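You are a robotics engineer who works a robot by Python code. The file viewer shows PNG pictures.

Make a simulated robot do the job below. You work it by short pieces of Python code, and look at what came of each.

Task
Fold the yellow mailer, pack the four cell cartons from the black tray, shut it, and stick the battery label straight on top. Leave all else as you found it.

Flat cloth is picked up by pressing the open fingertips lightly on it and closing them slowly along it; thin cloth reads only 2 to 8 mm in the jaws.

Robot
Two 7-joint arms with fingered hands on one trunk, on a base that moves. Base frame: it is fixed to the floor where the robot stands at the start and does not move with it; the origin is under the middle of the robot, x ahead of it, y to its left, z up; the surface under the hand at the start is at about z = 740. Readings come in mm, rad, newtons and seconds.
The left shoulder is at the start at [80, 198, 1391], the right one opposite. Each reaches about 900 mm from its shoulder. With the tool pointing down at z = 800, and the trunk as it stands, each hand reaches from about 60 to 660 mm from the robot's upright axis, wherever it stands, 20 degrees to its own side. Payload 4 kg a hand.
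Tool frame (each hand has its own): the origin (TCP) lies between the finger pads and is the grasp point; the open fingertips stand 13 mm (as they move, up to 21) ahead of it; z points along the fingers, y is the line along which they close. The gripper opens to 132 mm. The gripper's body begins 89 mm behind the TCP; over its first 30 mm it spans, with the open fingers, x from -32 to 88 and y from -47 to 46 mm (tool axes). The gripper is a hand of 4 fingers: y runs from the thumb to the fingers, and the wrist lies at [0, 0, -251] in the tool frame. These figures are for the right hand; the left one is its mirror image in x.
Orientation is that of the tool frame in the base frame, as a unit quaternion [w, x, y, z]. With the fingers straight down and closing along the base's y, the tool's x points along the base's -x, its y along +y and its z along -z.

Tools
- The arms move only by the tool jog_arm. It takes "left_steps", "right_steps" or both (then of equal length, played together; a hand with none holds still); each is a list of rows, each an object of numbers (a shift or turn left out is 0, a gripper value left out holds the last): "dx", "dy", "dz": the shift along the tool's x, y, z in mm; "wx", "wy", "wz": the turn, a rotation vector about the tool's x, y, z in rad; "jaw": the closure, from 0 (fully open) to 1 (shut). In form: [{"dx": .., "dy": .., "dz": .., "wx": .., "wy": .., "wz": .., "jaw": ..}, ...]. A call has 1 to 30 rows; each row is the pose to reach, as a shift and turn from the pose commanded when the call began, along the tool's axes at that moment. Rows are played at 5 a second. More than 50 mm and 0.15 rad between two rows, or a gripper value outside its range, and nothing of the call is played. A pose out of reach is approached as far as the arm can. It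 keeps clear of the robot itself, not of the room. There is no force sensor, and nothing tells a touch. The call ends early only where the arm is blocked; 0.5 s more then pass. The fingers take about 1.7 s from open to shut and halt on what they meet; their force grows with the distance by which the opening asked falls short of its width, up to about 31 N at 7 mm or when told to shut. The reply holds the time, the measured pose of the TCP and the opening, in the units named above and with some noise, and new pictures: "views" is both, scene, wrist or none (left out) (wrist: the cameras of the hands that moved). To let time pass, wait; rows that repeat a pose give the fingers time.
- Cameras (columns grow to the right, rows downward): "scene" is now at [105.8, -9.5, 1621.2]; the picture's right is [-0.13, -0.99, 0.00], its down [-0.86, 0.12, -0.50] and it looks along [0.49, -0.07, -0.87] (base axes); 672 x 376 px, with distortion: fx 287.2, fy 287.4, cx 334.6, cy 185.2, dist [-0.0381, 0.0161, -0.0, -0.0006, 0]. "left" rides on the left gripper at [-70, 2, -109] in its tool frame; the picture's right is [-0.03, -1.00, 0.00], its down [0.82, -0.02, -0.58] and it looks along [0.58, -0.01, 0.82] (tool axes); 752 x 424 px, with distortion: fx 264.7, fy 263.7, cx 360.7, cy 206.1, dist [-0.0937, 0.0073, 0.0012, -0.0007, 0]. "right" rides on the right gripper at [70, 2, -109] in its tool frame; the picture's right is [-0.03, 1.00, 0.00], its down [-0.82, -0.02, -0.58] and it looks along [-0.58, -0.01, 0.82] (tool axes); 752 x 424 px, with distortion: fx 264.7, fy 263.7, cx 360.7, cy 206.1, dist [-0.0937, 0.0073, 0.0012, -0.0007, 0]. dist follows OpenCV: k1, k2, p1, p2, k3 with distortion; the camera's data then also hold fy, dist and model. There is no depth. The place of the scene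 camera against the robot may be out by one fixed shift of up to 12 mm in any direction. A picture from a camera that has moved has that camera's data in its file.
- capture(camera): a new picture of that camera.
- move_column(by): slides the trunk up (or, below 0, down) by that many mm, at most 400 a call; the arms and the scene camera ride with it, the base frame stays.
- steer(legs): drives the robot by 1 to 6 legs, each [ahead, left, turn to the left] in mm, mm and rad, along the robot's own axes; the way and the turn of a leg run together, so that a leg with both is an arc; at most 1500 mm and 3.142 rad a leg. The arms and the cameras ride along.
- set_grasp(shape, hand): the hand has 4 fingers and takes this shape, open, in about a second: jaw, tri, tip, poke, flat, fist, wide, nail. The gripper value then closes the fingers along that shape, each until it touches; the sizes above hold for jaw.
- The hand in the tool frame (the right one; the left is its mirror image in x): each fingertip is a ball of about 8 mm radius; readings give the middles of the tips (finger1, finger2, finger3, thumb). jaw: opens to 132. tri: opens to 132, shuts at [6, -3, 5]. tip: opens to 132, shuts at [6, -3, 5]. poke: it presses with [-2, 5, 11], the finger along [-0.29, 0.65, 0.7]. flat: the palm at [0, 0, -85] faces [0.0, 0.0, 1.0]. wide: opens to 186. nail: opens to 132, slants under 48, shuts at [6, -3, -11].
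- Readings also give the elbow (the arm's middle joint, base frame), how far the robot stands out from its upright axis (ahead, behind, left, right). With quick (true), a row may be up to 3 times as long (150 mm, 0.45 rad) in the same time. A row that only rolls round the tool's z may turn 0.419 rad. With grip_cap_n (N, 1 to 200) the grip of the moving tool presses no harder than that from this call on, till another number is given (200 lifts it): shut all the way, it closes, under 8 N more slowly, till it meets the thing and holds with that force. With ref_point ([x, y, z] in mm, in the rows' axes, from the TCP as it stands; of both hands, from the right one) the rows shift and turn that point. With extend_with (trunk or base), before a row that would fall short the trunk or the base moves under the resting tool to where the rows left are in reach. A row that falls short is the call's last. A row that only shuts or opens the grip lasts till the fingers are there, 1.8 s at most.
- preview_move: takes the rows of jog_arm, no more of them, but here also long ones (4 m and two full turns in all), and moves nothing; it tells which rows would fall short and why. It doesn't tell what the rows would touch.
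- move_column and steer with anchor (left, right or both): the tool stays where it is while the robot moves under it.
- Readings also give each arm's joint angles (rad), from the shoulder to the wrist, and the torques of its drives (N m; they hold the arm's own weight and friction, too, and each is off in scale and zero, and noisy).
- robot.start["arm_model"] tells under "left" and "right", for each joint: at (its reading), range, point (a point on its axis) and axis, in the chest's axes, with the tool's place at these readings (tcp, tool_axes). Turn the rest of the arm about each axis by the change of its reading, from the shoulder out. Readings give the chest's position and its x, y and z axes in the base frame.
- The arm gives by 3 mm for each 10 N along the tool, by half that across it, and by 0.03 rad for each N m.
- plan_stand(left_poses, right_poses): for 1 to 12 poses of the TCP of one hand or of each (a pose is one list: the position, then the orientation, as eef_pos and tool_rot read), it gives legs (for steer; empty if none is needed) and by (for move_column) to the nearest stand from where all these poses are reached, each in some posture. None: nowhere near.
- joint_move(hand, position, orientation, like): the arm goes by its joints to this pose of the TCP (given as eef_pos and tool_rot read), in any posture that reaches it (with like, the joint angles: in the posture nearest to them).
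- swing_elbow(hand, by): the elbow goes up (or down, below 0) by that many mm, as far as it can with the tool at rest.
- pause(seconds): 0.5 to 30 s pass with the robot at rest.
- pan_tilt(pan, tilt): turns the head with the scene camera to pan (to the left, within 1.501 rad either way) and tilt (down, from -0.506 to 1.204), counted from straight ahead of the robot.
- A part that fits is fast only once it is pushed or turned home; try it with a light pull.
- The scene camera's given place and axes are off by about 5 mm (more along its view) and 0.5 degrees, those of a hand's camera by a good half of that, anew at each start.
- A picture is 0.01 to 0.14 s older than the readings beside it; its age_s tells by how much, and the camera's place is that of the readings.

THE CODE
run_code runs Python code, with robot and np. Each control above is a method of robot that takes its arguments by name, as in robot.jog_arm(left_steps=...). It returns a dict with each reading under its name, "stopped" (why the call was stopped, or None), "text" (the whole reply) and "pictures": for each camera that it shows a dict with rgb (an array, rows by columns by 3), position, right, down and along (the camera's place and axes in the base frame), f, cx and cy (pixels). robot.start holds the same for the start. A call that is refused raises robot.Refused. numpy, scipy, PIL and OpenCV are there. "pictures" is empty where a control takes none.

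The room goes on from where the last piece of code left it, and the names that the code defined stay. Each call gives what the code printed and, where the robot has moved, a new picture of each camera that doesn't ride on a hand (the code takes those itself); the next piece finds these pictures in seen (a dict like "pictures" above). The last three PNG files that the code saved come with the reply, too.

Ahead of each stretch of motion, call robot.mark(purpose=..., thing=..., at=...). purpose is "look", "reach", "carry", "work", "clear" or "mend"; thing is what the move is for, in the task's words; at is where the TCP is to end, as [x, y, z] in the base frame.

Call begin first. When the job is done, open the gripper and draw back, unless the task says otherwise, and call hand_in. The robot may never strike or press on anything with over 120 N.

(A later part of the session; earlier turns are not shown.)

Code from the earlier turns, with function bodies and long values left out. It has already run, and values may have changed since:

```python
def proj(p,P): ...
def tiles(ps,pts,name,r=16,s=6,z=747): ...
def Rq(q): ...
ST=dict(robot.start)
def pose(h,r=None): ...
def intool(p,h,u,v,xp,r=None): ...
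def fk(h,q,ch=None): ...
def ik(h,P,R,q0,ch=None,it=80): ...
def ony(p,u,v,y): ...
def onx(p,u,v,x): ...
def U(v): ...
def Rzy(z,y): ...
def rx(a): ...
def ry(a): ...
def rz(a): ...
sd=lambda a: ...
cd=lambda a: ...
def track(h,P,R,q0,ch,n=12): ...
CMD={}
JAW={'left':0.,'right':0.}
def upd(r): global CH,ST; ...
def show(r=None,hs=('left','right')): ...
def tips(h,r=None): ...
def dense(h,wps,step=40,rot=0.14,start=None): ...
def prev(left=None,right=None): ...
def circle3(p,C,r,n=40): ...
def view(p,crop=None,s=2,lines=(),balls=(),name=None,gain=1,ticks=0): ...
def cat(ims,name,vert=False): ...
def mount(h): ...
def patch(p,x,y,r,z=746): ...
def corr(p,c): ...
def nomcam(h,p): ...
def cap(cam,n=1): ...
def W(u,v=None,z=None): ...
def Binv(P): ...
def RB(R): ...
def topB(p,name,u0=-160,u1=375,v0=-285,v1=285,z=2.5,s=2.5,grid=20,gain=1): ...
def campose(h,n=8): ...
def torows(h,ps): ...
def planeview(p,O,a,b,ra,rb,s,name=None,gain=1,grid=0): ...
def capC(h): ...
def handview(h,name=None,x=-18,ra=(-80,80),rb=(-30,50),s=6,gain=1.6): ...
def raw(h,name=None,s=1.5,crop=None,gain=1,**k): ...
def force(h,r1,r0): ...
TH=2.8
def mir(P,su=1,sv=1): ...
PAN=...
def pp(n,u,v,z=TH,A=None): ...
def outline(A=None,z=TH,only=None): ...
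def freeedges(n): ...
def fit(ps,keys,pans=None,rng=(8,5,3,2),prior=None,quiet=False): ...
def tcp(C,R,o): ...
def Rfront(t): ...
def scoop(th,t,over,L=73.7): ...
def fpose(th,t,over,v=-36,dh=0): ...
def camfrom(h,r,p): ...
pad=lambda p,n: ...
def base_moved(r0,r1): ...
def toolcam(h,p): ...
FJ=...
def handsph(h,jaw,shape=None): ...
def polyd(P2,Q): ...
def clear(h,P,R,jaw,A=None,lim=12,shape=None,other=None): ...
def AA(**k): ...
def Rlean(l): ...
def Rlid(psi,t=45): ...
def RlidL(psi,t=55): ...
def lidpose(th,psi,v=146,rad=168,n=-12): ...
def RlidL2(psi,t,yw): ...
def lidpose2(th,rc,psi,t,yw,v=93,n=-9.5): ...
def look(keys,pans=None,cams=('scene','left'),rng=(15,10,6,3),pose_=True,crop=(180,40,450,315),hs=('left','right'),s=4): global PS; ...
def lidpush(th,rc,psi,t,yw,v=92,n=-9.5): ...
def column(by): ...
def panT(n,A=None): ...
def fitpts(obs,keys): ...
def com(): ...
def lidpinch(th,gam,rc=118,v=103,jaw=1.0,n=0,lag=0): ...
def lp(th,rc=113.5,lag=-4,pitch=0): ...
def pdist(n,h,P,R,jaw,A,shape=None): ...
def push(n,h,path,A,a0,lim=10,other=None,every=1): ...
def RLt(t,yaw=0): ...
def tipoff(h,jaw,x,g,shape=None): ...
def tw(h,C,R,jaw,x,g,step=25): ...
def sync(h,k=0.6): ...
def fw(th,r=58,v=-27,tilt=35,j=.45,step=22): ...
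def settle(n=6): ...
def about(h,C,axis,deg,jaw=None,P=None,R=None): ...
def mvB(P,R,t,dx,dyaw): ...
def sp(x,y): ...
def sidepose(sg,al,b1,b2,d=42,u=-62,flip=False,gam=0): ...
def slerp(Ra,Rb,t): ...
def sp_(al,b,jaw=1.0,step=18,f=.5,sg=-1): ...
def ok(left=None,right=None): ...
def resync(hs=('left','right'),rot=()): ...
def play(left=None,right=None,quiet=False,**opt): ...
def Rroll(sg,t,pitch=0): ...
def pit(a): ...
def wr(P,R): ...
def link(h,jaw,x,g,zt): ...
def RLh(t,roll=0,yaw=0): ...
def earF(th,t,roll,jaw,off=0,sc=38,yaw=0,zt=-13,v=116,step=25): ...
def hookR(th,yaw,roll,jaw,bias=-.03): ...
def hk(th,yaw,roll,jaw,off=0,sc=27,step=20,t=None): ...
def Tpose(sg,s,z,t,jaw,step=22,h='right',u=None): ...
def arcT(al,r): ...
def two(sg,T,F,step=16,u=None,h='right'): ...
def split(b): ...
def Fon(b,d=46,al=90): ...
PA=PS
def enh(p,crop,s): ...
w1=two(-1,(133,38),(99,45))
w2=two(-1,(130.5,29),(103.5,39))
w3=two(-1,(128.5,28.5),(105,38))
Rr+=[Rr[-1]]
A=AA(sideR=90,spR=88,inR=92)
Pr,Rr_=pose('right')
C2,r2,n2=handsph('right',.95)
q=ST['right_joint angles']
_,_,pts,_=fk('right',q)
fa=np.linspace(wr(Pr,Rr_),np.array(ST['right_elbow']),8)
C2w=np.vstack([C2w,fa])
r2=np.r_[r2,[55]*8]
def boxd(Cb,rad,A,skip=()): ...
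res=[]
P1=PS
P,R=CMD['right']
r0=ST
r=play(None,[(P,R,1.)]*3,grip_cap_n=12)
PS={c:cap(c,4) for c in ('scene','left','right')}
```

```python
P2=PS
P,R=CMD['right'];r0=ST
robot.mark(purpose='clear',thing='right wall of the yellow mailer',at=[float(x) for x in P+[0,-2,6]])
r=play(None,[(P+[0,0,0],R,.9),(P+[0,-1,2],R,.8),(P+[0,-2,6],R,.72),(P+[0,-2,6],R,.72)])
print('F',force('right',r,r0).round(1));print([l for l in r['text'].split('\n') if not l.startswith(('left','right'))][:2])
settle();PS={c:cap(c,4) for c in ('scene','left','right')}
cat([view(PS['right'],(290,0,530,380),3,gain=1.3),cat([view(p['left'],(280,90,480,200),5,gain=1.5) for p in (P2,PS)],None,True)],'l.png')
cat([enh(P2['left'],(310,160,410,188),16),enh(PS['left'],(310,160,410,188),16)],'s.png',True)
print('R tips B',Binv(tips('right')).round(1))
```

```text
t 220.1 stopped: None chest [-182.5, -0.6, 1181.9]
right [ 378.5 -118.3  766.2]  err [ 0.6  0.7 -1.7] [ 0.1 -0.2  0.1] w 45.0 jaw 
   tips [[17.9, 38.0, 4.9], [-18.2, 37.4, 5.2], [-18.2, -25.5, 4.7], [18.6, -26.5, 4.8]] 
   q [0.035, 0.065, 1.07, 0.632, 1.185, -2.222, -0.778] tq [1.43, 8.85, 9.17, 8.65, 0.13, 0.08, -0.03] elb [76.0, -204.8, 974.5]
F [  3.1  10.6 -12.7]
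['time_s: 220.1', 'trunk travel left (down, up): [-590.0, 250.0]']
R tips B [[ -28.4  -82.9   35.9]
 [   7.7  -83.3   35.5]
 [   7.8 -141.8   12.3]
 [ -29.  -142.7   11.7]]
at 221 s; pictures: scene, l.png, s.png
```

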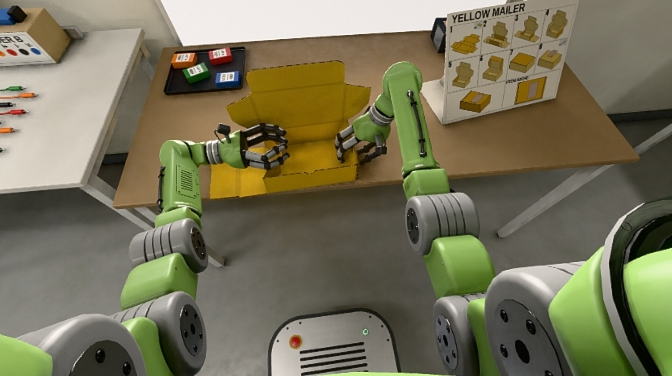

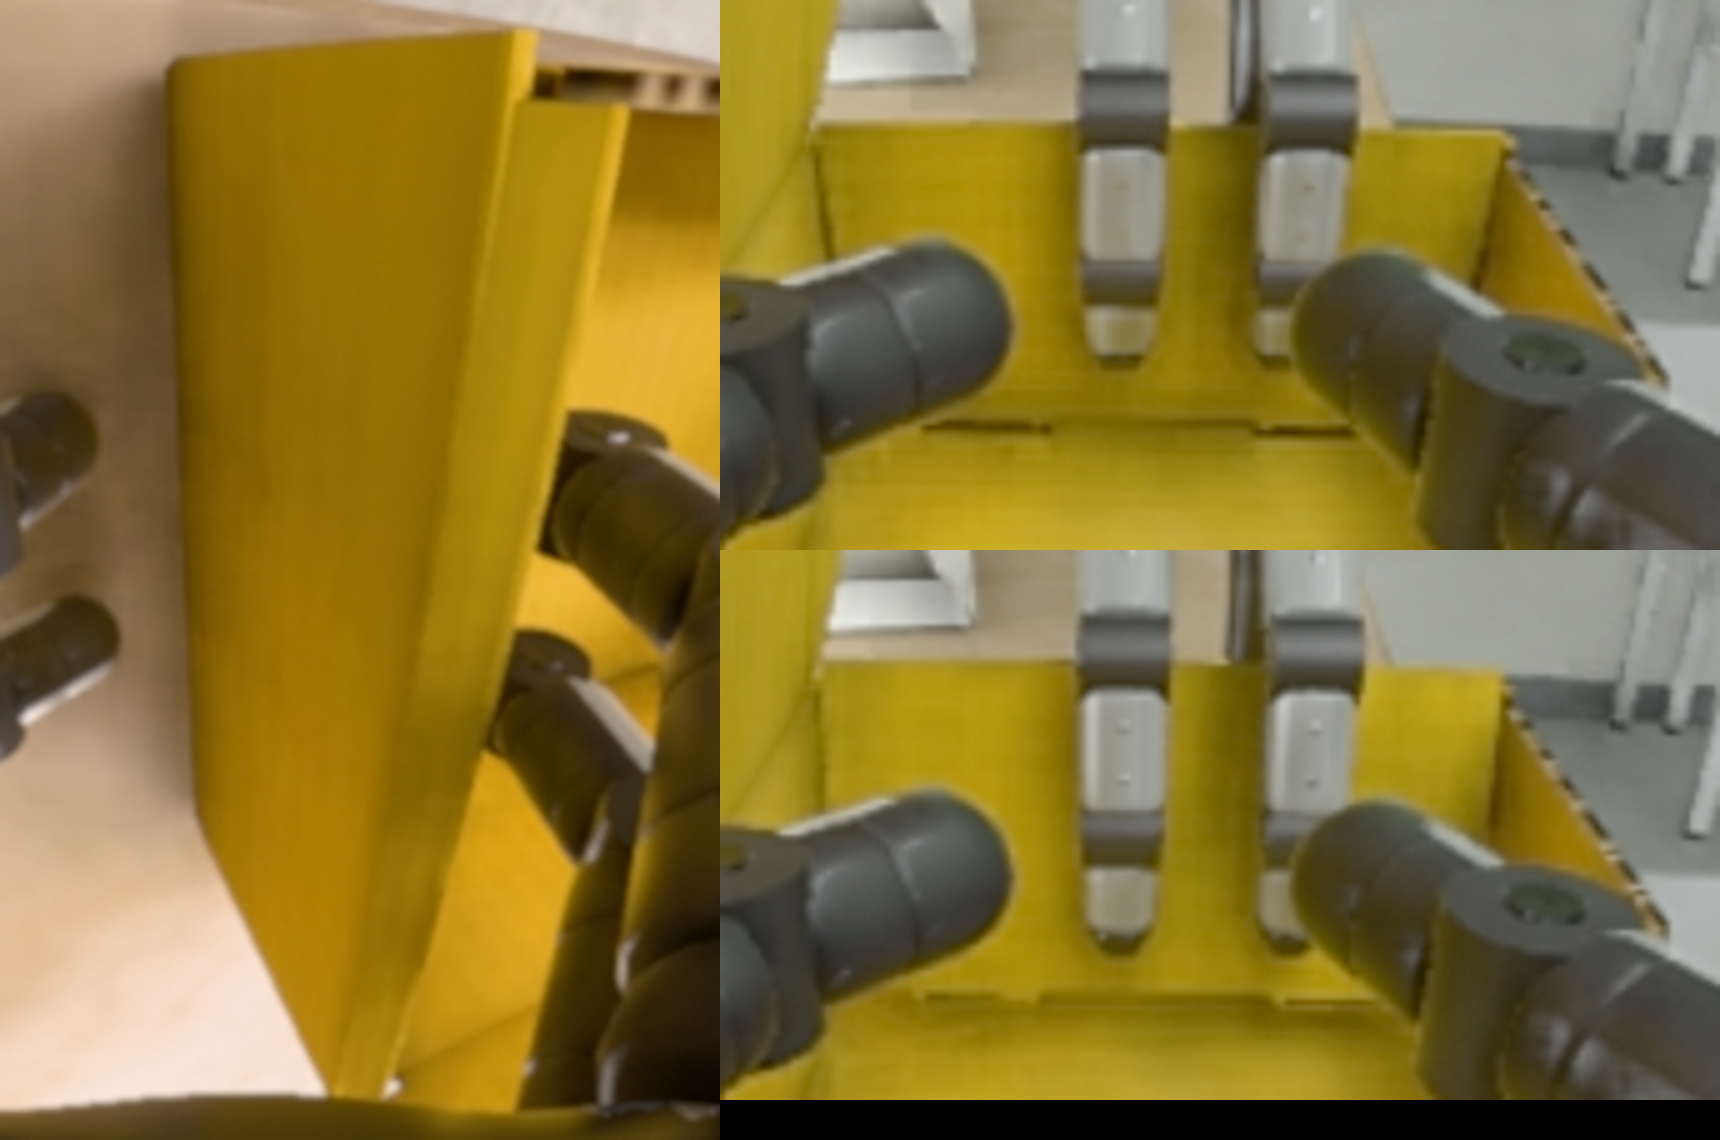

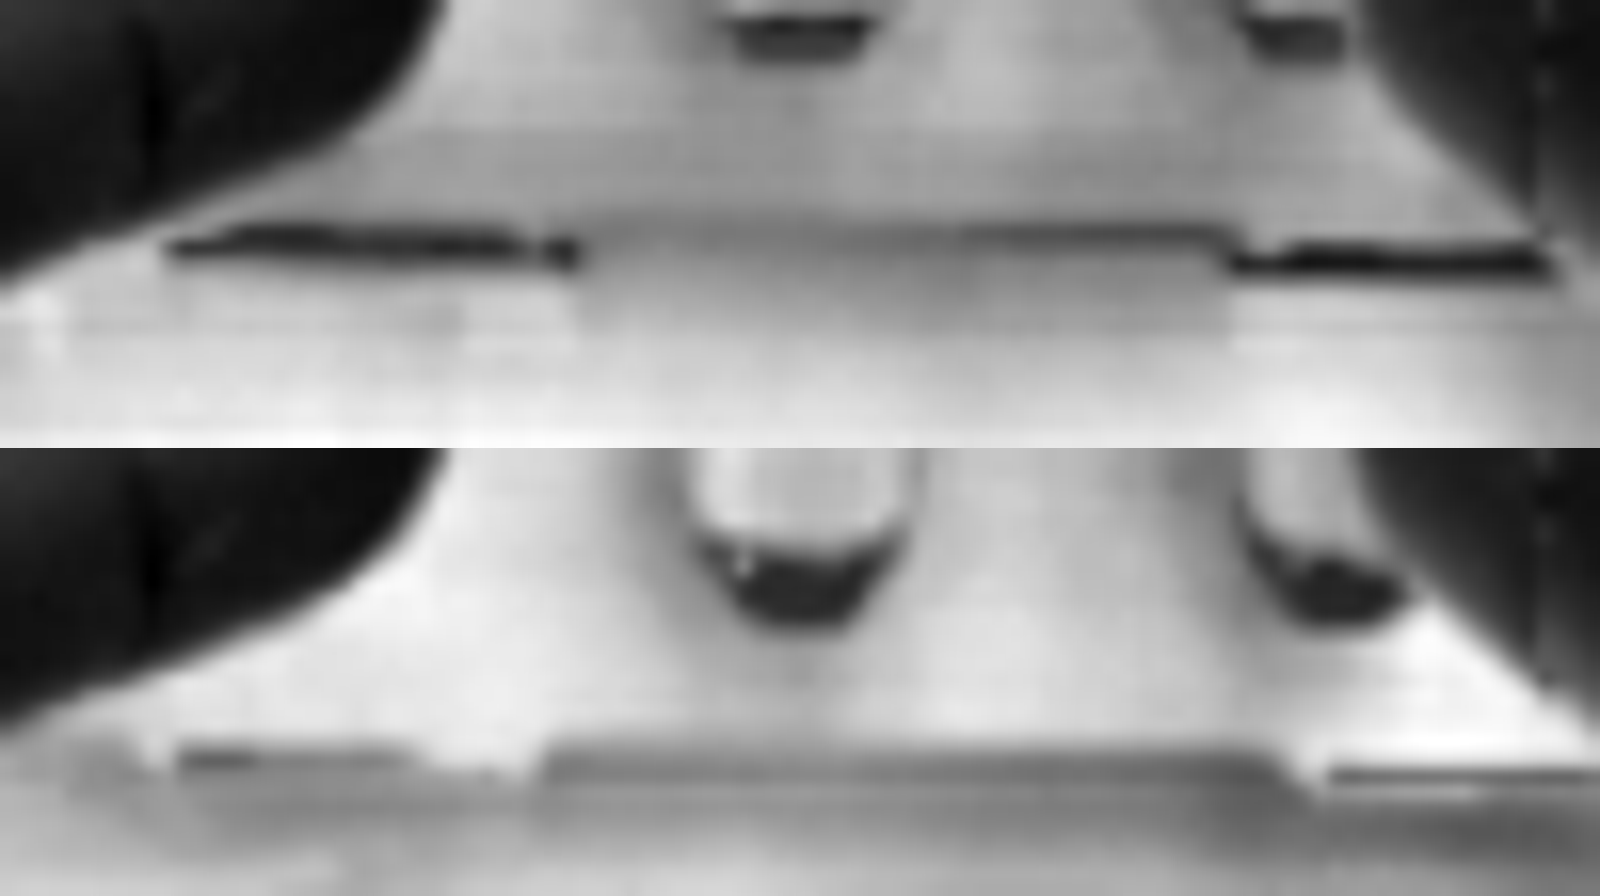

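```python
P3=PS
w1=two(-1,(139,48),(92,60));w2=two(-1,(132,60),(102,67));w3=two(-1,(128.5,61),(105,66.5))
P,R=w3[0],w3[1]
oth=(CMD['left'][0],CMD['left'][1],JAW['left'])
for w in (w1,w2,w3): print(clear('right',w[0],w[1],w[2],AA(sideR=90,spR=70,inR=100),8,other=oth))
robot.mark(purpose='mend',thing='tabs of the right inner wall',at=[float(x) for x in P])
Rr=dense('right',[w1,w2,(P,R,1.)]);Rr+=[Rr[-1]]*3
ok(None,Rr);r0=ST;r=play(None,Rr,grip_cap_n=200)
print('F',force('right',r,r0).round(1))
settle();PS={c:cap(c,4) for c in ('scene','left','right')}
cat([view(PS['right'],(290,0,530,380),3,gain=1.3),cat([view(p['left'],(280,90,480,200),5,gain=1.5) for p in (P2,PS)],None,True)],'l.png')
cat([enh(P2['left'],(310,160,410,188),16),enh(PS['left'],(310,160,410,188),16)],'s.png',True)
print('R tips B',Binv(tips('right')).round(1))
def rows_(p):
    a=p['rgb'].astype(float);b=a[104:124,326:346,2].mean(1);g=-np.diff(b);i=g.argmax();top_=104.5+(np.arange(i-1,i+2)@g[i-1:i+2])/g[i-1:i+2].sum()
    return round(top_,2),a[170:180,350:376,1].mean(1).round(0),a[170:180,328:340,1].mean(1).round(0)
for p in (PA,P1,P2,P3,PS): print(rows_(p['left']))
```

```text
['dustR:sensor(in) 7']
['dustR:sensor(in) 6', 'earBR:T-d(out) 5', 'earFR:F+d(in) 6', 'earFR:T+d(out) 5', 'sideR:T-d(out) 2', 'spR:F-d(in) 7', 'inR:F-d(out) 1']
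['dustR:sensor(in) 6', 'earBR:F-d(in) 6', 'earBR:T-d(out) 2', 'earFR:F+d(in) 3', 'earFR:T+d(out) 1', 'sideR:F-d(in) 6', 'sideR:T-d(out) -1', 'spR:F-d(in) 4', 'spR:T-d(in) 8', 'inR:F-d(out) -2', 'inR:T-d(in) 7']
every row is in reach
right fingertips at the last pose, as now bent (base frame): [[358.0, -82.0, 811.0], [394.0, -81.0, 810.0], [397.0, -140.0, 797.0], [360.0, -142.0, 797.0]]
t 223.0 stopped: None chest [-182.4, -0.8, 1181.9]
right [ 377.3 -118.3  804.6]  err [-0.6 -2.  -4. ] [-0.7 -0.2 -0.1] w 24.6 jaw 
   tips [[17.8, 12.6, 1.2], [-17.8, 13.3, 0.7], [-17.9, -6.6, -1.3], [18.3, -5.9, -1.6]] 
   q [-0.052, 0.052, 1.204, 0.611, 1.107, -2.354, -0.616] tq [0.29, 8.99, 10.68, 9.24, 0.97, 0.15, -0.08] elb [73.3, -187.8, 997.7]
F [ 4.8 -1.9 -4.6]
R tips B [[ -29.4 -107.3   66.1]
 [   6.2 -106.8   66.8]
 [   6.2 -126.6   64.5]
 [ -30.  -126.    64.8]]
(np.float64(113.69), array([70., 72., 66., 56., 57., 60., 66., 70., 72., 74.]), array([65., 66., 64., 53., 20., 16., 57., 75., 81., 85.]))
(np.float64(113.77), array([77., 79., 79., 72., 56., 62., 71., 74., 78., 83.]), array([ 75.,  78.,  81.,  81.,  77.,  44.,  42.,  74.,  97., 102.]))
(np.float64(113.75), array([75., 76., 75., 68., 60., 63., 70., 74., 78., 82.]), array([74., 76., 76., 67., 43., 34., 55., 78., 90., 92.]))
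(np.float64(111.48), array([76., 85., 91., 92., 92., 94., 96., 92., 82., 69.]), array([104., 106., 106., 105., 104., 105., 106., 104.,  92.,  78.]))
(np.float64(105.45), array([122., 123., 125., 126., 127., 132., 133., 134., 135., 137.]), array([118., 124., 127., 127., 128., 132., 132., 132., 133., 135.]))
at 223 s; pictures: scene, l.png, s.png
```

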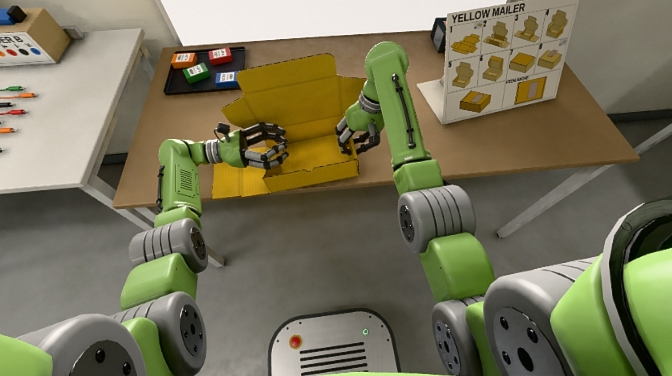

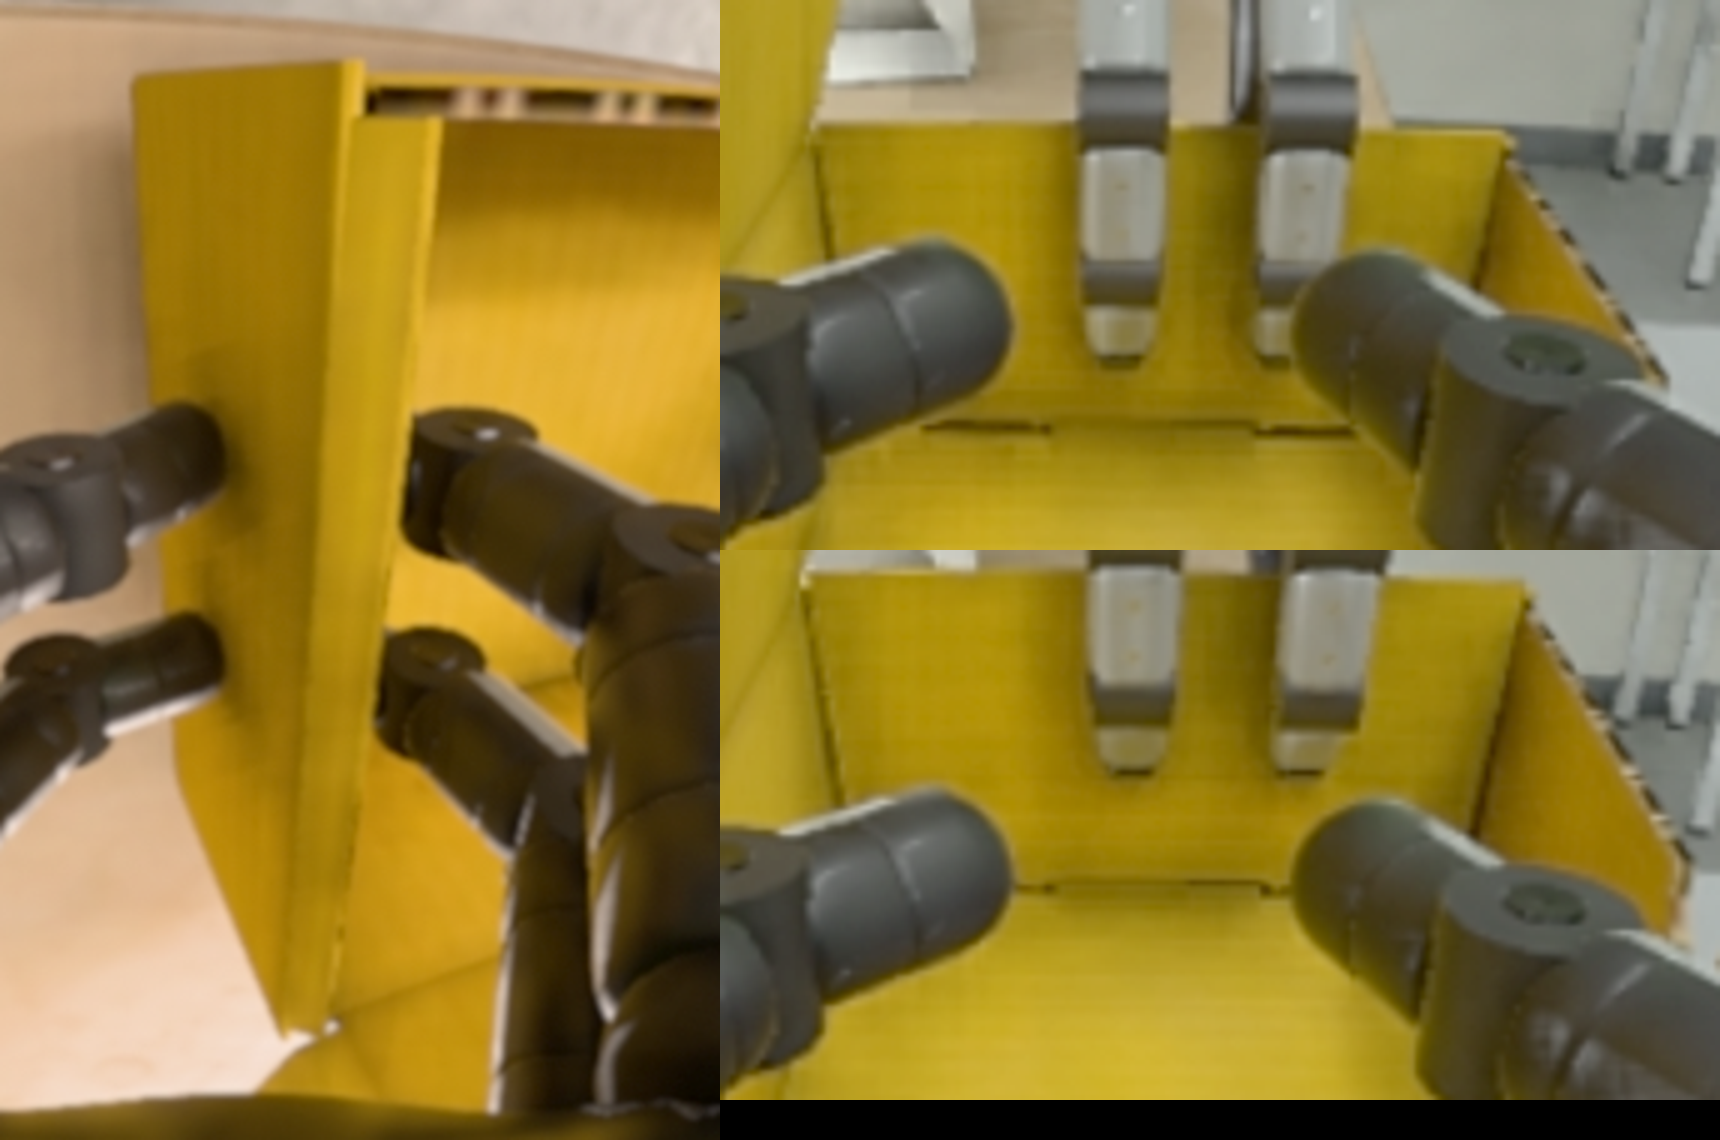

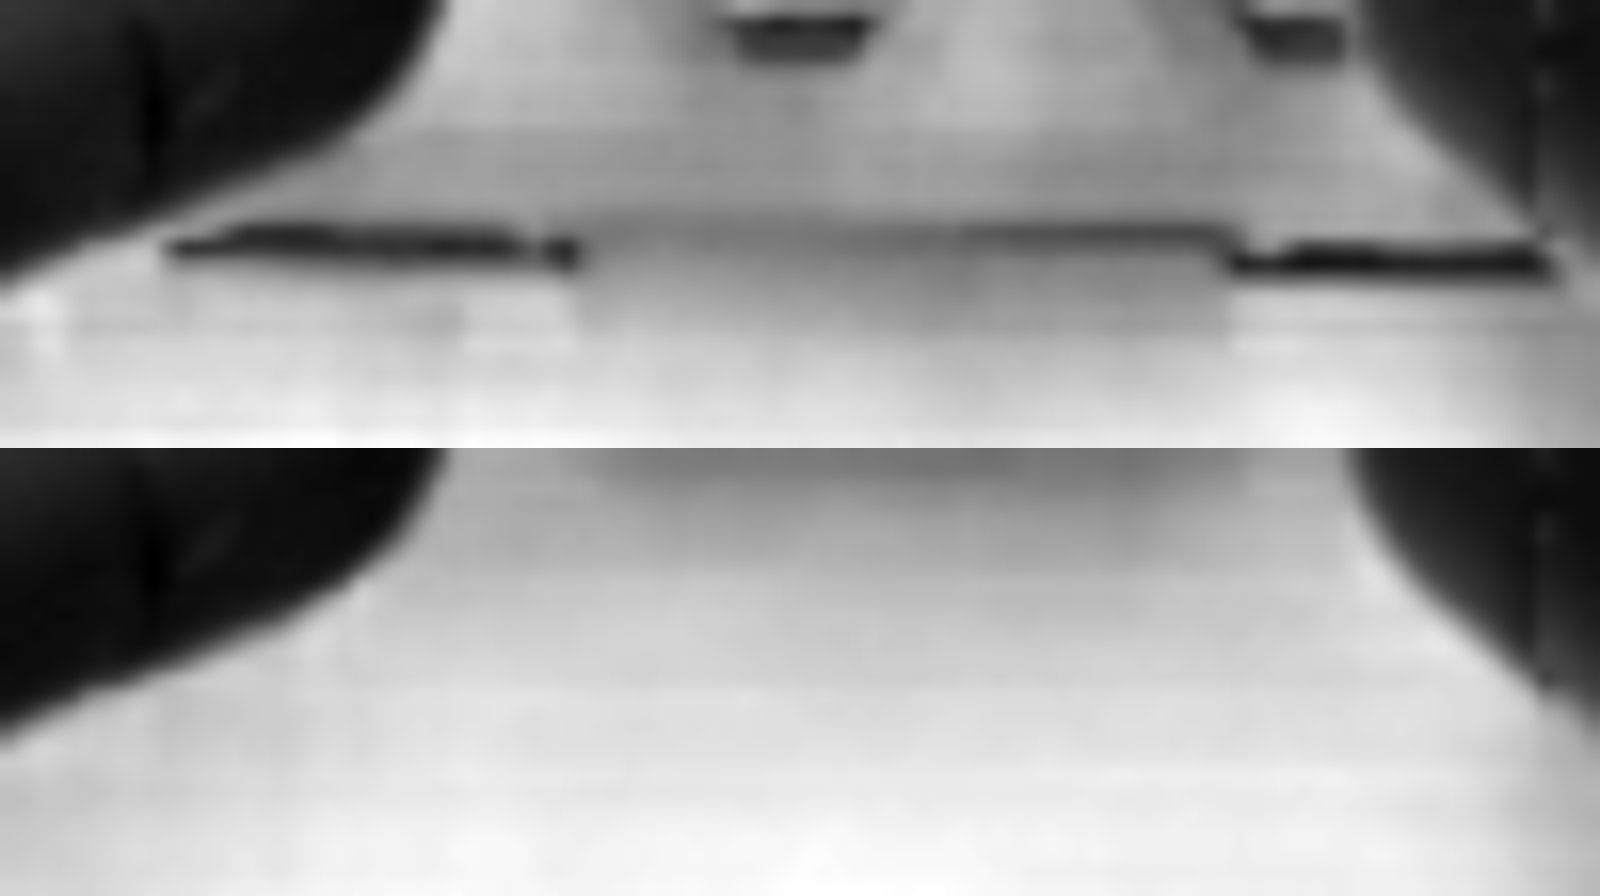

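```python
P4=PS
cat([enh(P2['left'],(310,160,410,188),16),enh(PS['left'],(312,143,412,171),16)],'s.png',True)
a=PS['left']['rgb'].astype(float)
print(a[152:162,352:374,1].mean(1).round(0),a[152:162,340:346,1].mean(1).round(0),a[152:162,389:394,1].mean(1).round(0))
print(a[90:99,326:346,2].mean(1).round(0))
look(None,pose_=False)
```

```text
[86. 86. 85. 77. 64. 71. 70. 73. 80. 82.] [ 91.  91.  90.  88.  82.  56.  68.  92. 104. 104.] [ 88.  88.  89.  88.  84.  60.  50.  72. 103. 105.]
[95. 92. 85. 64. 32.  9.  3.  2.  2.]
at 223 s; pictures: l.png, s.png
```

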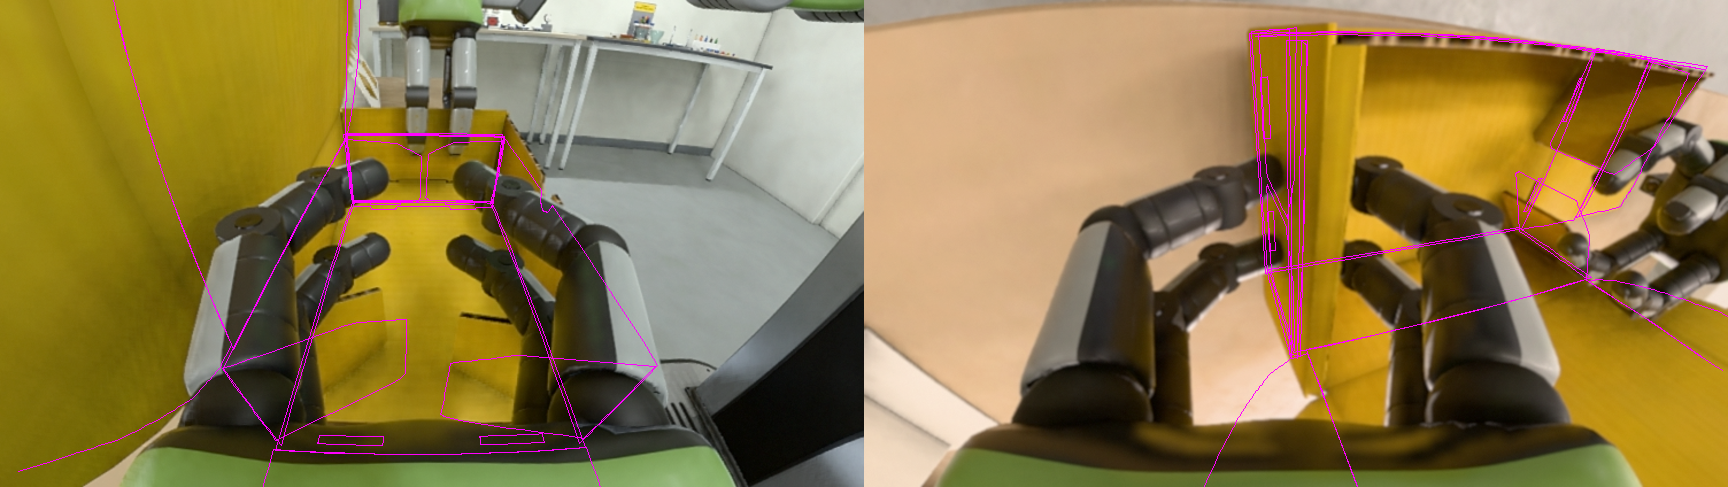

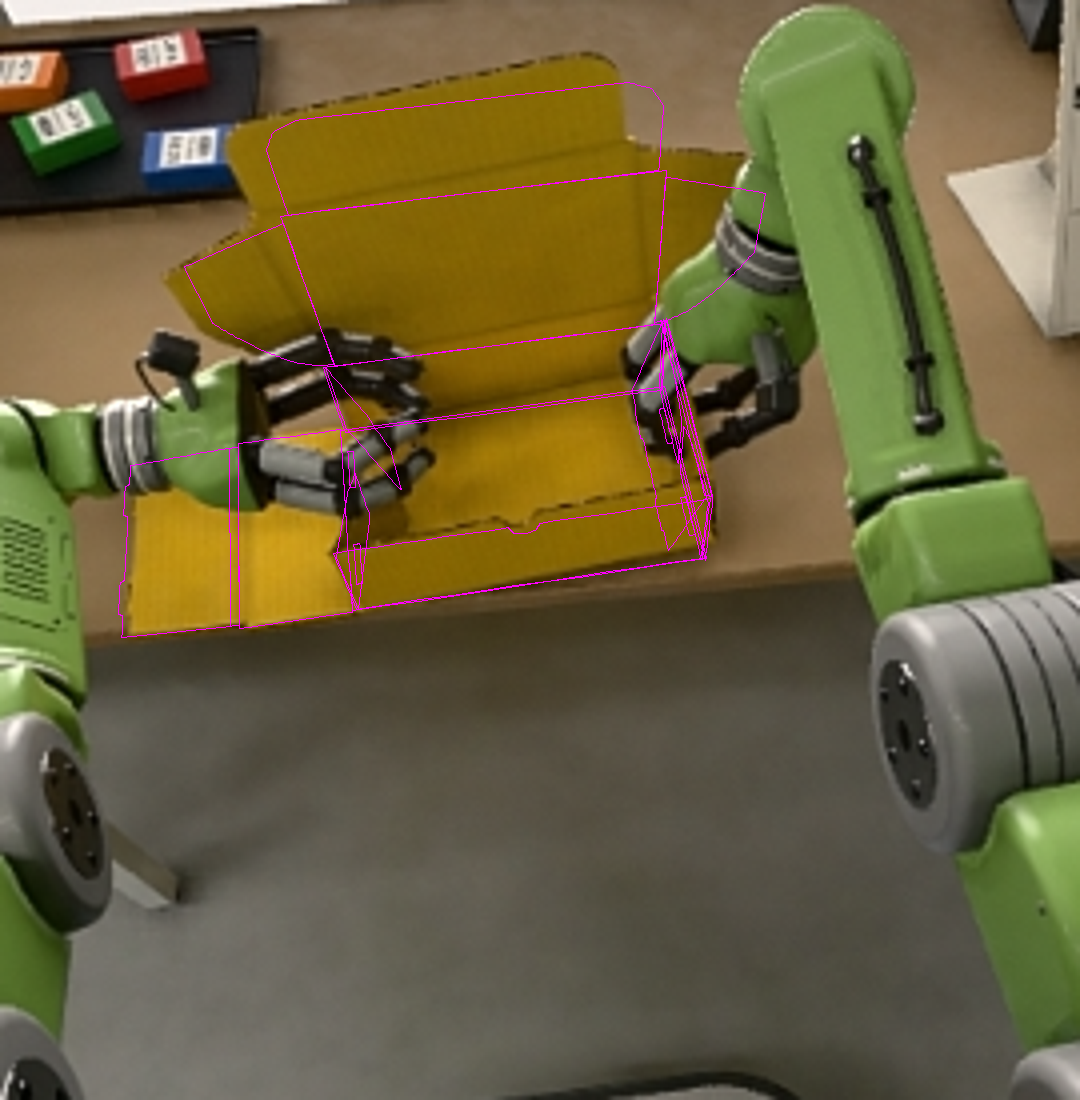

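```python
P,R=CMD['right'];PR=P+[0,-3,-27]
oth=(PR+[0,0,3],R,.95)
A=AA(sideR=90,spR=85,inR=95)
for t,yaw,roll,jaw in ((75,15,0,.8),(75,25,0,.8),(70,25,0,.8),(65,25,0,.8),(75,25,10,.8),(75,30,0,.7),(70,35,0,.8)):
    RL=RB(rz(yaw)@Rzy((0,-sd(t),-cd(t)),(1,0,0)))@rz(roll)
    for u in (-60,-55):
        PL=tcp(W(u,-117,85.3),RL,tipoff('left',jaw,18,1));print(t,yaw,roll,jaw,u,Binv(PL).round(0),clear('left',PL,RL,jaw,A,8,other=oth))
```

```text
75 15 0 0.8 -60 [ -81. -122.  104.] ['earFR:F+d(in) 6', 'sideR:F+d(in) 2', 'spR:F+d(out) -0', 'inR:F+d(in) 1', 'HAND F-m-F+p 4']
75 15 0 0.8 -55 [ -76. -122.  104.] ['earFR:F+d(in) 6', 'sideR:F+d(in) 2', 'spR:F+d(out) -0', 'inR:F+d(in) 1', 'HAND F-m-F+p -1']
75 25 0 0.8 -60 [ -79. -126.  104.] ['earFR:F+d(in) 6', 'sideR:F+d(in) 2', 'spR:F+d(out) -0', 'inR:F+d(in) 1', 'HAND F-m-F+p 6']
75 25 0 0.8 -55 [ -74. -126.  104.] ['earFR:F+d(in) 6', 'sideR:F+d(in) 2', 'spR:F+d(out) -0', 'inR:F+d(in) 1', 'HAND F-m-F+p 1']
70 25 0 0.8 -60 [ -79. -127.  104.] ['earFR:F+d(in) 6', 'sideR:F+d(in) 2', 'spR:F+d(out) -0', 'inR:F+d(in) 1', 'HAND F-m-F+p 5']
70 25 0 0.8 -55 [ -74. -127.  104.] ['earFR:F+d(in) 6', 'sideR:F+d(in) 2', 'spR:F+d(out) -0', 'inR:F+d(in) 1', 'HAND F-m-F+p -0']
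65 25 0 0.8 -60 [ -78. -129.  104.] ['earFR:F+d(in) 6', 'sideR:F+d(in) 2', 'spR:F+d(out) -0', 'inR:F+d(in) 1', 'HAND F-m-F+p 3']
65 25 0 0.8 -55 [ -73. -129.  104.] ['earFR:F+d(in) 6', 'sideR:F+d(in) 2', 'spR:F+d(out) -0', 'inR:F+d(in) 1', 'HAND F-m-F+p -2']
75 25 10 0.8 -60 [ -82. -126.  100.] ['earFR:F+d(in) 6', 'sideR:F+d(in) 2', 'spR:F+d(out) -0', 'inR:F+d(in) 1', 'HAND F+m-F+p 10']
75 25 10 0.8 -55 [ -77. -126.  100.] ['earFR:F+d(in) 6', 'sideR:F+d(in) 2', 'spR:F+d(out) -0', 'inR:F+d(in) 1', 'HAND F+m-F+p 5']
75 30 0 0.7 -60 [ -84. -131.  104.] ['earFR:F+d(in) 6', 'sideR:F+d(in) 2', 'spR:F+d(out) -0', 'inR:F+d(in) 1', 'HAND F-m-F+p 8']
75 30 0 0.7 -55 [ -79. -131.  104.] ['earFR:F+d(in) 6', 'sideR:F+d(in) 2', 'spR:F+d(out) -0', 'inR:F+d(in) 1', 'HAND F-m-F+p 4']
70 35 0 0.8 -60 [ -77. -130.  104.] ['earFR:F+d(in) 6', 'sideR:F+d(in) 2', 'spR:F+d(out) -0', 'inR:F+d(in) 1', 'HAND F-m-F+p 6']
70 35 0 0.8 -55 [ -72. -130.  104.] ['earFR:F+d(in) 6', 'sideR:F+d(in) 2', 'spR:F+d(out) -0', 'inR:F+d(in) 1', 'HAND F-m-F+p 2']
at 223 s; pictures: none, as the robot has not moved
```

```python
ims=[]
for p,c in ((PA,(345,10,415,70)),(P1,(445,5,515,65)),(P2,(445,5,515,65)),(P3,(440,5,510,65)),(P4,(385,10,455,70))):
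    ims.append(view(p['right'],c,8,gain=1.2,ticks=10))
    print(Binv(np.array(p['right']['position'])).round(1))
cat([cat(ims[:3],None),cat(ims[3:],None)],'l.png',True)
for p in (PA,P1,P2,P3):
    q=p['right']
    for dl in (0,15,30):
        a=W(60,-121.9,75.9);b=W(60,-(120.5+1.4*sd(dl)),75.9+1.4*cd(dl));c=W(60,-(120.5+1.4*sd(dl)-6*cd(dl)),75.9+1.4*cd(dl)+6*sd(dl));d=W(60,-(119.1-6*cd(dl)),75.9+6*sd(dl))
        uv=proj(q,[a,b,c,d]);print(dl,uv[0].round(1),(uv[1:,0]-uv[0,0]).round(1))
    print()
```

```text
[ -85.4 -119.6  136.7]
[ -76.3 -161.8  129.1]
[ -75.1 -164.   128.3]
[ -76.1 -161.6  125.5]
[ -76.2 -142.7  170.6]
0 [360.3 334. ] [ 2.6 13.7 16.1]
15 [360.3 334. ] [ 1.9 12.8 15.9]
30 [360.3 334. ] [ 1.3 11.1 14.9]

0 [403. 350.] [ 3.7 14.1 15.1]
15 [403. 350.] [ 3.1 14.6 16.2]
30 [403. 350.] [ 2.3 14.2 16.6]

0 [406.4 348.8] [ 3.8 14.1 15. ]
15 [406.4 348.8] [ 3.1 14.6 16.2]
30 [406.4 348.8] [ 2.4 14.3 16.7]

0 [403.2 356.3] [ 3.8 14.2 15.2]
15 [403.2 356.3] [ 3.1 14.8 16.4]
30 [403.2 356.3] [ 2.4 14.5 16.9]
at 223 s; pictures: l.png
```

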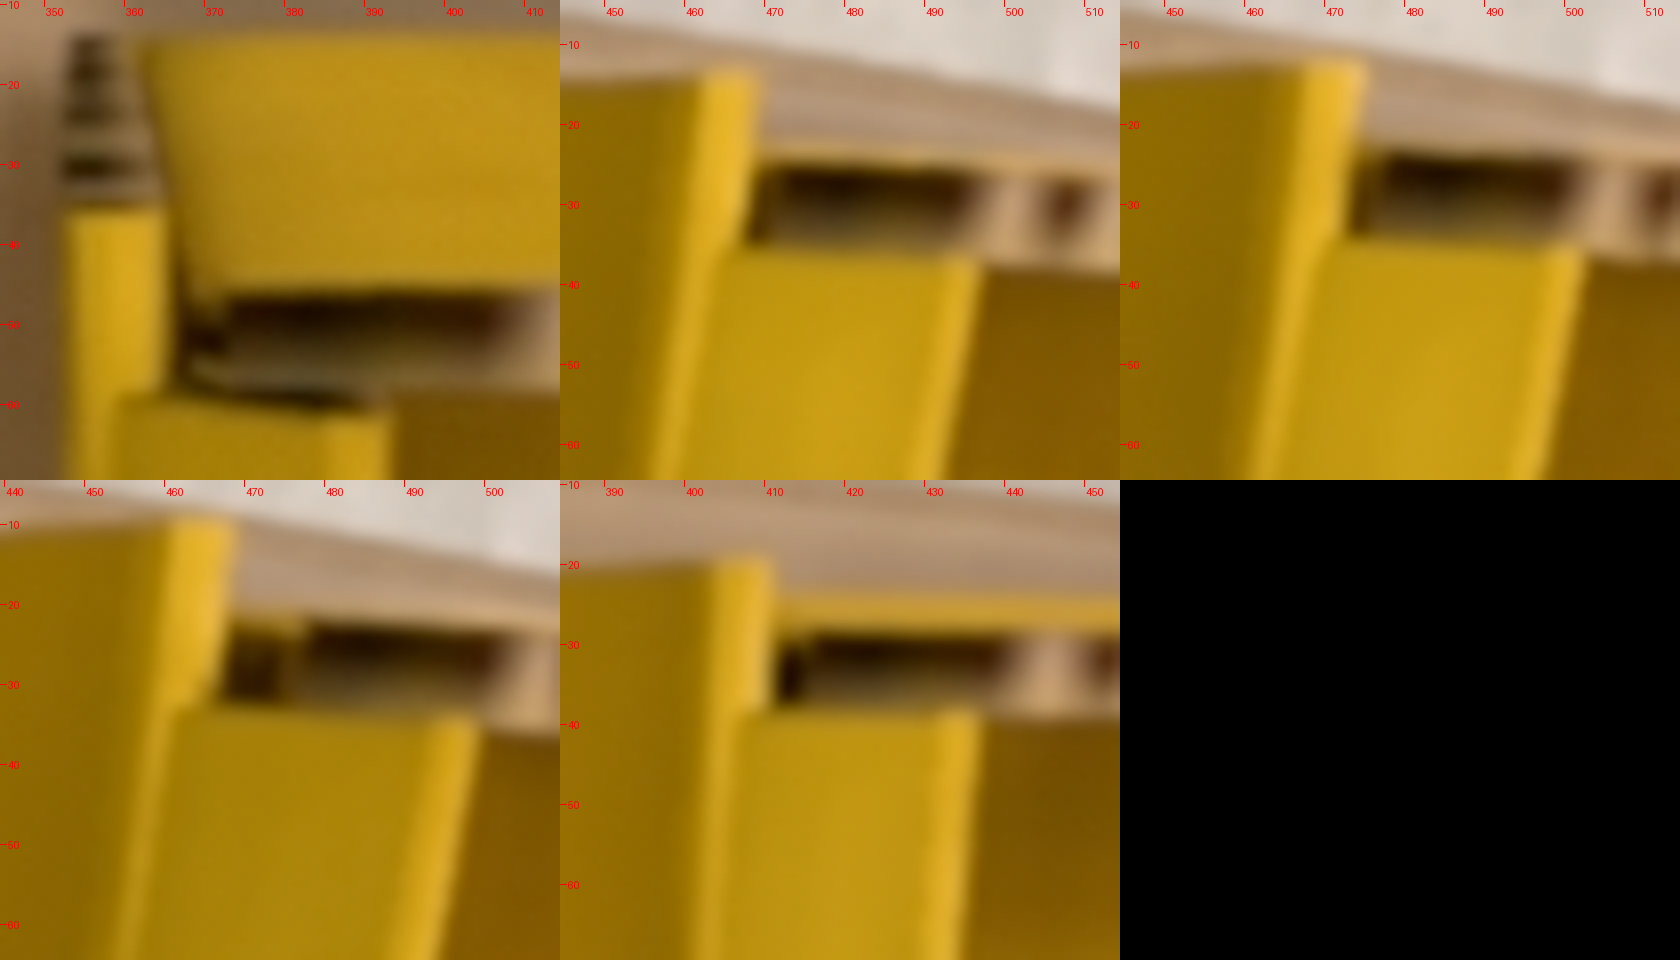

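```python
for nm,p,ob in (('PA',PA,(352.8,358.5,385,392.8)),('P1',P1,(459.5,463.3,492,496)),('P2',P2,(465,468.5,497.5,501.5)),('P3',P3,(457.5,460.5,493,498))):
    q=p['right'];print(nm,'obs',ob[0],np.round(np.array(ob[1:])-ob[0],1))
    for dl in (-10,0,10,20,30):
        u=-72.5;o=0
        for it in range(4):
            a=W(u,-121.9-o,75.9);o-=(ob[0]-proj(q,a)[0,0])/4.3
        b=W(u,-(120.5+o+1.4*sd(dl)),75.9+1.4*cd(dl));c=W(u,-(120.5+o+1.4*sd(dl)-6*cd(dl)),75.9+1.4*cd(dl)+6*sd(dl));d=W(u,-(119.1+o-6*cd(dl)),75.9+6*sd(dl))
        uv=proj(q,[a,b,c,d]);print('  ',dl,round(o,1),uv[0].round(1),(uv[1:,0]-uv[0,0]).round(1))
```

```text
PA obs 352.8 [ 5.7 32.2 40. ]
   -10 -1.1 [352.8  64.5] [ 7.8 35.8 40.5]
   0 -1.1 [352.8  64.5] [ 6.7 35.6 41.5]
   10 -1.1 [352.8  64.5] [ 5.5 34.4 41.6]
   20 -1.1 [352.8  64.5] [ 4.4 32.3 40.9]
   30 -1.1 [352.8  64.5] [ 3.3 29.4 39.2]
P1 obs 459.5 [ 3.8 32.5 36.5]
   -10 -3.6 [459.5  46.7] [10.1 27.1 26.6]
   0 -3.6 [459.5  46.7] [ 9.3 30.  30.1]
   10 -3.6 [459.5  46.7] [ 8.4 32.2 33.1]
   20 -3.6 [459.5  46.7] [ 7.3 33.6 35.5]
   30 -3.6 [459.5  46.7] [ 6.2 34.2 37.2]
P2 obs 465 [ 3.5 32.5 36.5]
   -10 -2.5 [465.   41.4] [10.2 27.  26.3]
   0 -2.5 [465.   41.4] [ 9.4 29.9 29.9]
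   10 -2.5 [465.   41.4] [ 8.5 32.2 33. ]
   20 -2.5 [465.   41.4] [ 7.4 33.8 35.5]
   30 -2.5 [465.   41.4] [ 6.3 34.5 37.3]
P3 obs 457.5 [ 3.  35.5 40.5]
   -10 -1.6 [457.5  47.3] [10.7 28.5 27.9]
   0 -1.6 [457.5  47.3] [ 9.9 31.6 31.6]
   10 -1.6 [457.5  47.3] [ 8.9 34.  34.8]
   20 -1.6 [457.5  47.3] [ 7.8 35.5 37.4]
   30 -1.6 [457.5  47.3] [ 6.6 36.2 39.2]
at 223 s; pictures: none, as the robot has not moved
```

```python
P,R=CMD['right'];PR=P+[0,-3,-27]
oth=(PR+[0,0,3],R,.93)
A=AA(sideR=90,spR=80,inR=100,earFL=95,earBL=95)
for t,yaw,jaw,uc in ((55,0,.5,-11),(55,0,.45,-11),(50,0,.45,-11),(60,0,.5,-9),(55,2,.45,-10),(50,2,.42,-11)):
    RL=RLh(t,0,yaw)
    PL=tcp(W(uc,-115,86.5),RL,[-18,0,5]);print(t,yaw,jaw,uc,Binv(PL).round(0),clear('left',PL,RL,jaw,A,10,other=oth))
```

```text
55 0 0.5 -11 [ -11. -101.   75.] ['front:T+m(in) 6', 'lid:wristhousing(in) 5', 'tuck:wristhousing(in) 5', 'dustL:wristhousing(in) 6', 'earFR:T-d(in) 8', 'sideR:F-d(in) 3', 'sideR:T-d(in) 3', 'spR:F-d(out) 0', 'spR:T-d(out) 0', 'inR:F-d(in) 2', 'inR:T-d(in) 2', 'HAND T+d-F+m 7']
55 0 0.45 -11 [ -11. -101.   75.] ['front:T+m(in) 5', 'lid:wristhousing(in) 5', 'tuck:wristhousing(in) 5', 'dustL:wristhousing(in) 6', 'earBR:F-d(in) 10', 'earFR:T-d(in) 7', 'sideR:F-d(in) 3', 'sideR:T-d(in) 3', 'spR:F-d(out) 0', 'spR:T-d(out) 0', 'inR:F-d(in) 2', 'inR:T-d(in) 2', 'HAND T+d-F+m 10']
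50 0 0.45 -11 [ -11. -100.   76.] ['front:T+m(in) 5', 'lid:wristhousing(in) 6', 'tuck:wristhousing(in) 3', 'earBR:F-d(in) 10', 'earFR:T-d(in) 7', 'sideR:F-d(in) 3', 'sideR:T-d(in) 3', 'spR:F-d(out) 0', 'spR:T-d(out) 0', 'inR:F-d(in) 2', 'inR:T-d(in) 2', 'HAND T+d-F+m 11']
60 0 0.5 -9 [  -9. -102.   73.] ['front:T+p(in) 6', 'lid:wristhousing(in) 6', 'tuck:wristhousing(in) 8', 'dustL:wristhousing(in) 6', 'earBR:F-d(in) 10', 'earFR:T-d(in) 8', 'sideR:F-d(in) 3', 'sideR:T-d(in) 3', 'spR:F-d(out) 0', 'spR:T-d(out) 0', 'inR:F-d(in) 2', 'inR:T-d(in) 2', 'HAND T+d-F+m 5']
55 2 0.45 -10 [ -11. -101.   75.] ['front:T+m(in) 4', 'earBR:F-d(in) 10', 'earFR:T-d(in) 7', 'sideR:F-d(in) 4', 'sideR:T-d(in) 3', 'spR:F-d(out) 0', 'spR:T-d(out) 0', 'inR:F-d(out) 2', 'inR:T-d(in) 2', 'HAND T+d-F+m 10']
50 2 0.42 -11 [ -12. -100.   76.] ['front:T+m(in) 3', 'earBR:F-d(in) 10', 'earFR:T-d(in) 7', 'sideR:F-d(in) 4', 'sideR:T-d(in) 3', 'spR:F-d(out) 0', 'spR:T-d(out) 0', 'inR:F-d(out) 2', 'inR:T-d(in) 2', 'HAND F+d-F-m 12']
at 223 s; pictures: none, as the robot has not moved
```

```python
P,R=CMD['right'];PR=P+[0,-3,-26]
robot.mark(purpose='mend',thing='right end of the yellow mailer',at=[float(x) for x in PR])
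Rr=dense('right',[(PR,R,1.,13)]);ok(None,Rr);r=play(None,Rr,quiet=True)
r=play(None,[Rr[-1]]*2,grip_cap_n=6)
settle();PS={c:cap(c,4) for c in ('scene','left','right')};P5=PS
cat([view(PS['right'],(290,0,530,380),3,gain=1.3),cat([view(p['left'],(280,90,480,200),5,gain=1.5) for p in (P2,PS)],None,True)],'r.png')
print('R tips B',Binv(tips('right')).round(1),rows_(PS['left']))
look(None,pose_=['front','inL','sideL'])
```

```text
every row is in reach
right fingertips at the last pose, as now bent (base frame): [[359.0, -107.0, 784.0], [395.0, -106.0, 784.0], [396.0, -126.0, 781.0], [359.0, -127.0, 782.0]]
t 225.0 stopped: None chest [-183.1, -3.2, 1182.4]
right [ 377.1 -120.5  781.6]  err [-0.8 -1.2 -1. ] [-0.1  0.   0.3] w 29.4 jaw 
   tips [[17.4, 19.1, 2.4], [-17.5, 17.9, 2.0], [-17.8, -11.1, -0.2], [18.7, -14.9, 1.9]] 
   q [-0.042, 0.056, 1.136, 0.634, 1.07, -2.29, -0.681] tq [1.66, 8.02, 9.11, 7.33, 0.14, 0.11, -0.03] elb [75.6, -189.5, 983.7]
R tips B [[ -29.4 -103.    43.6]
 [   5.5 -104.1   43.7]
 [   5.9 -132.9   39.3]
 [ -30.6 -136.3   36.4]] (np.float64(112.58), array([96., 97., 98., 92., 76., 70., 77., 77., 79., 85.]), array([90., 90., 88., 88., 85., 47., 60., 68., 72., 81.]))
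{'x': np.float64(382.4), 'y': np.float64(-3.0), 'yaw': np.float64(1.9)} n 87 med 0.4
at 225 s; pictures: scene, r.png, l.png, s.png
```

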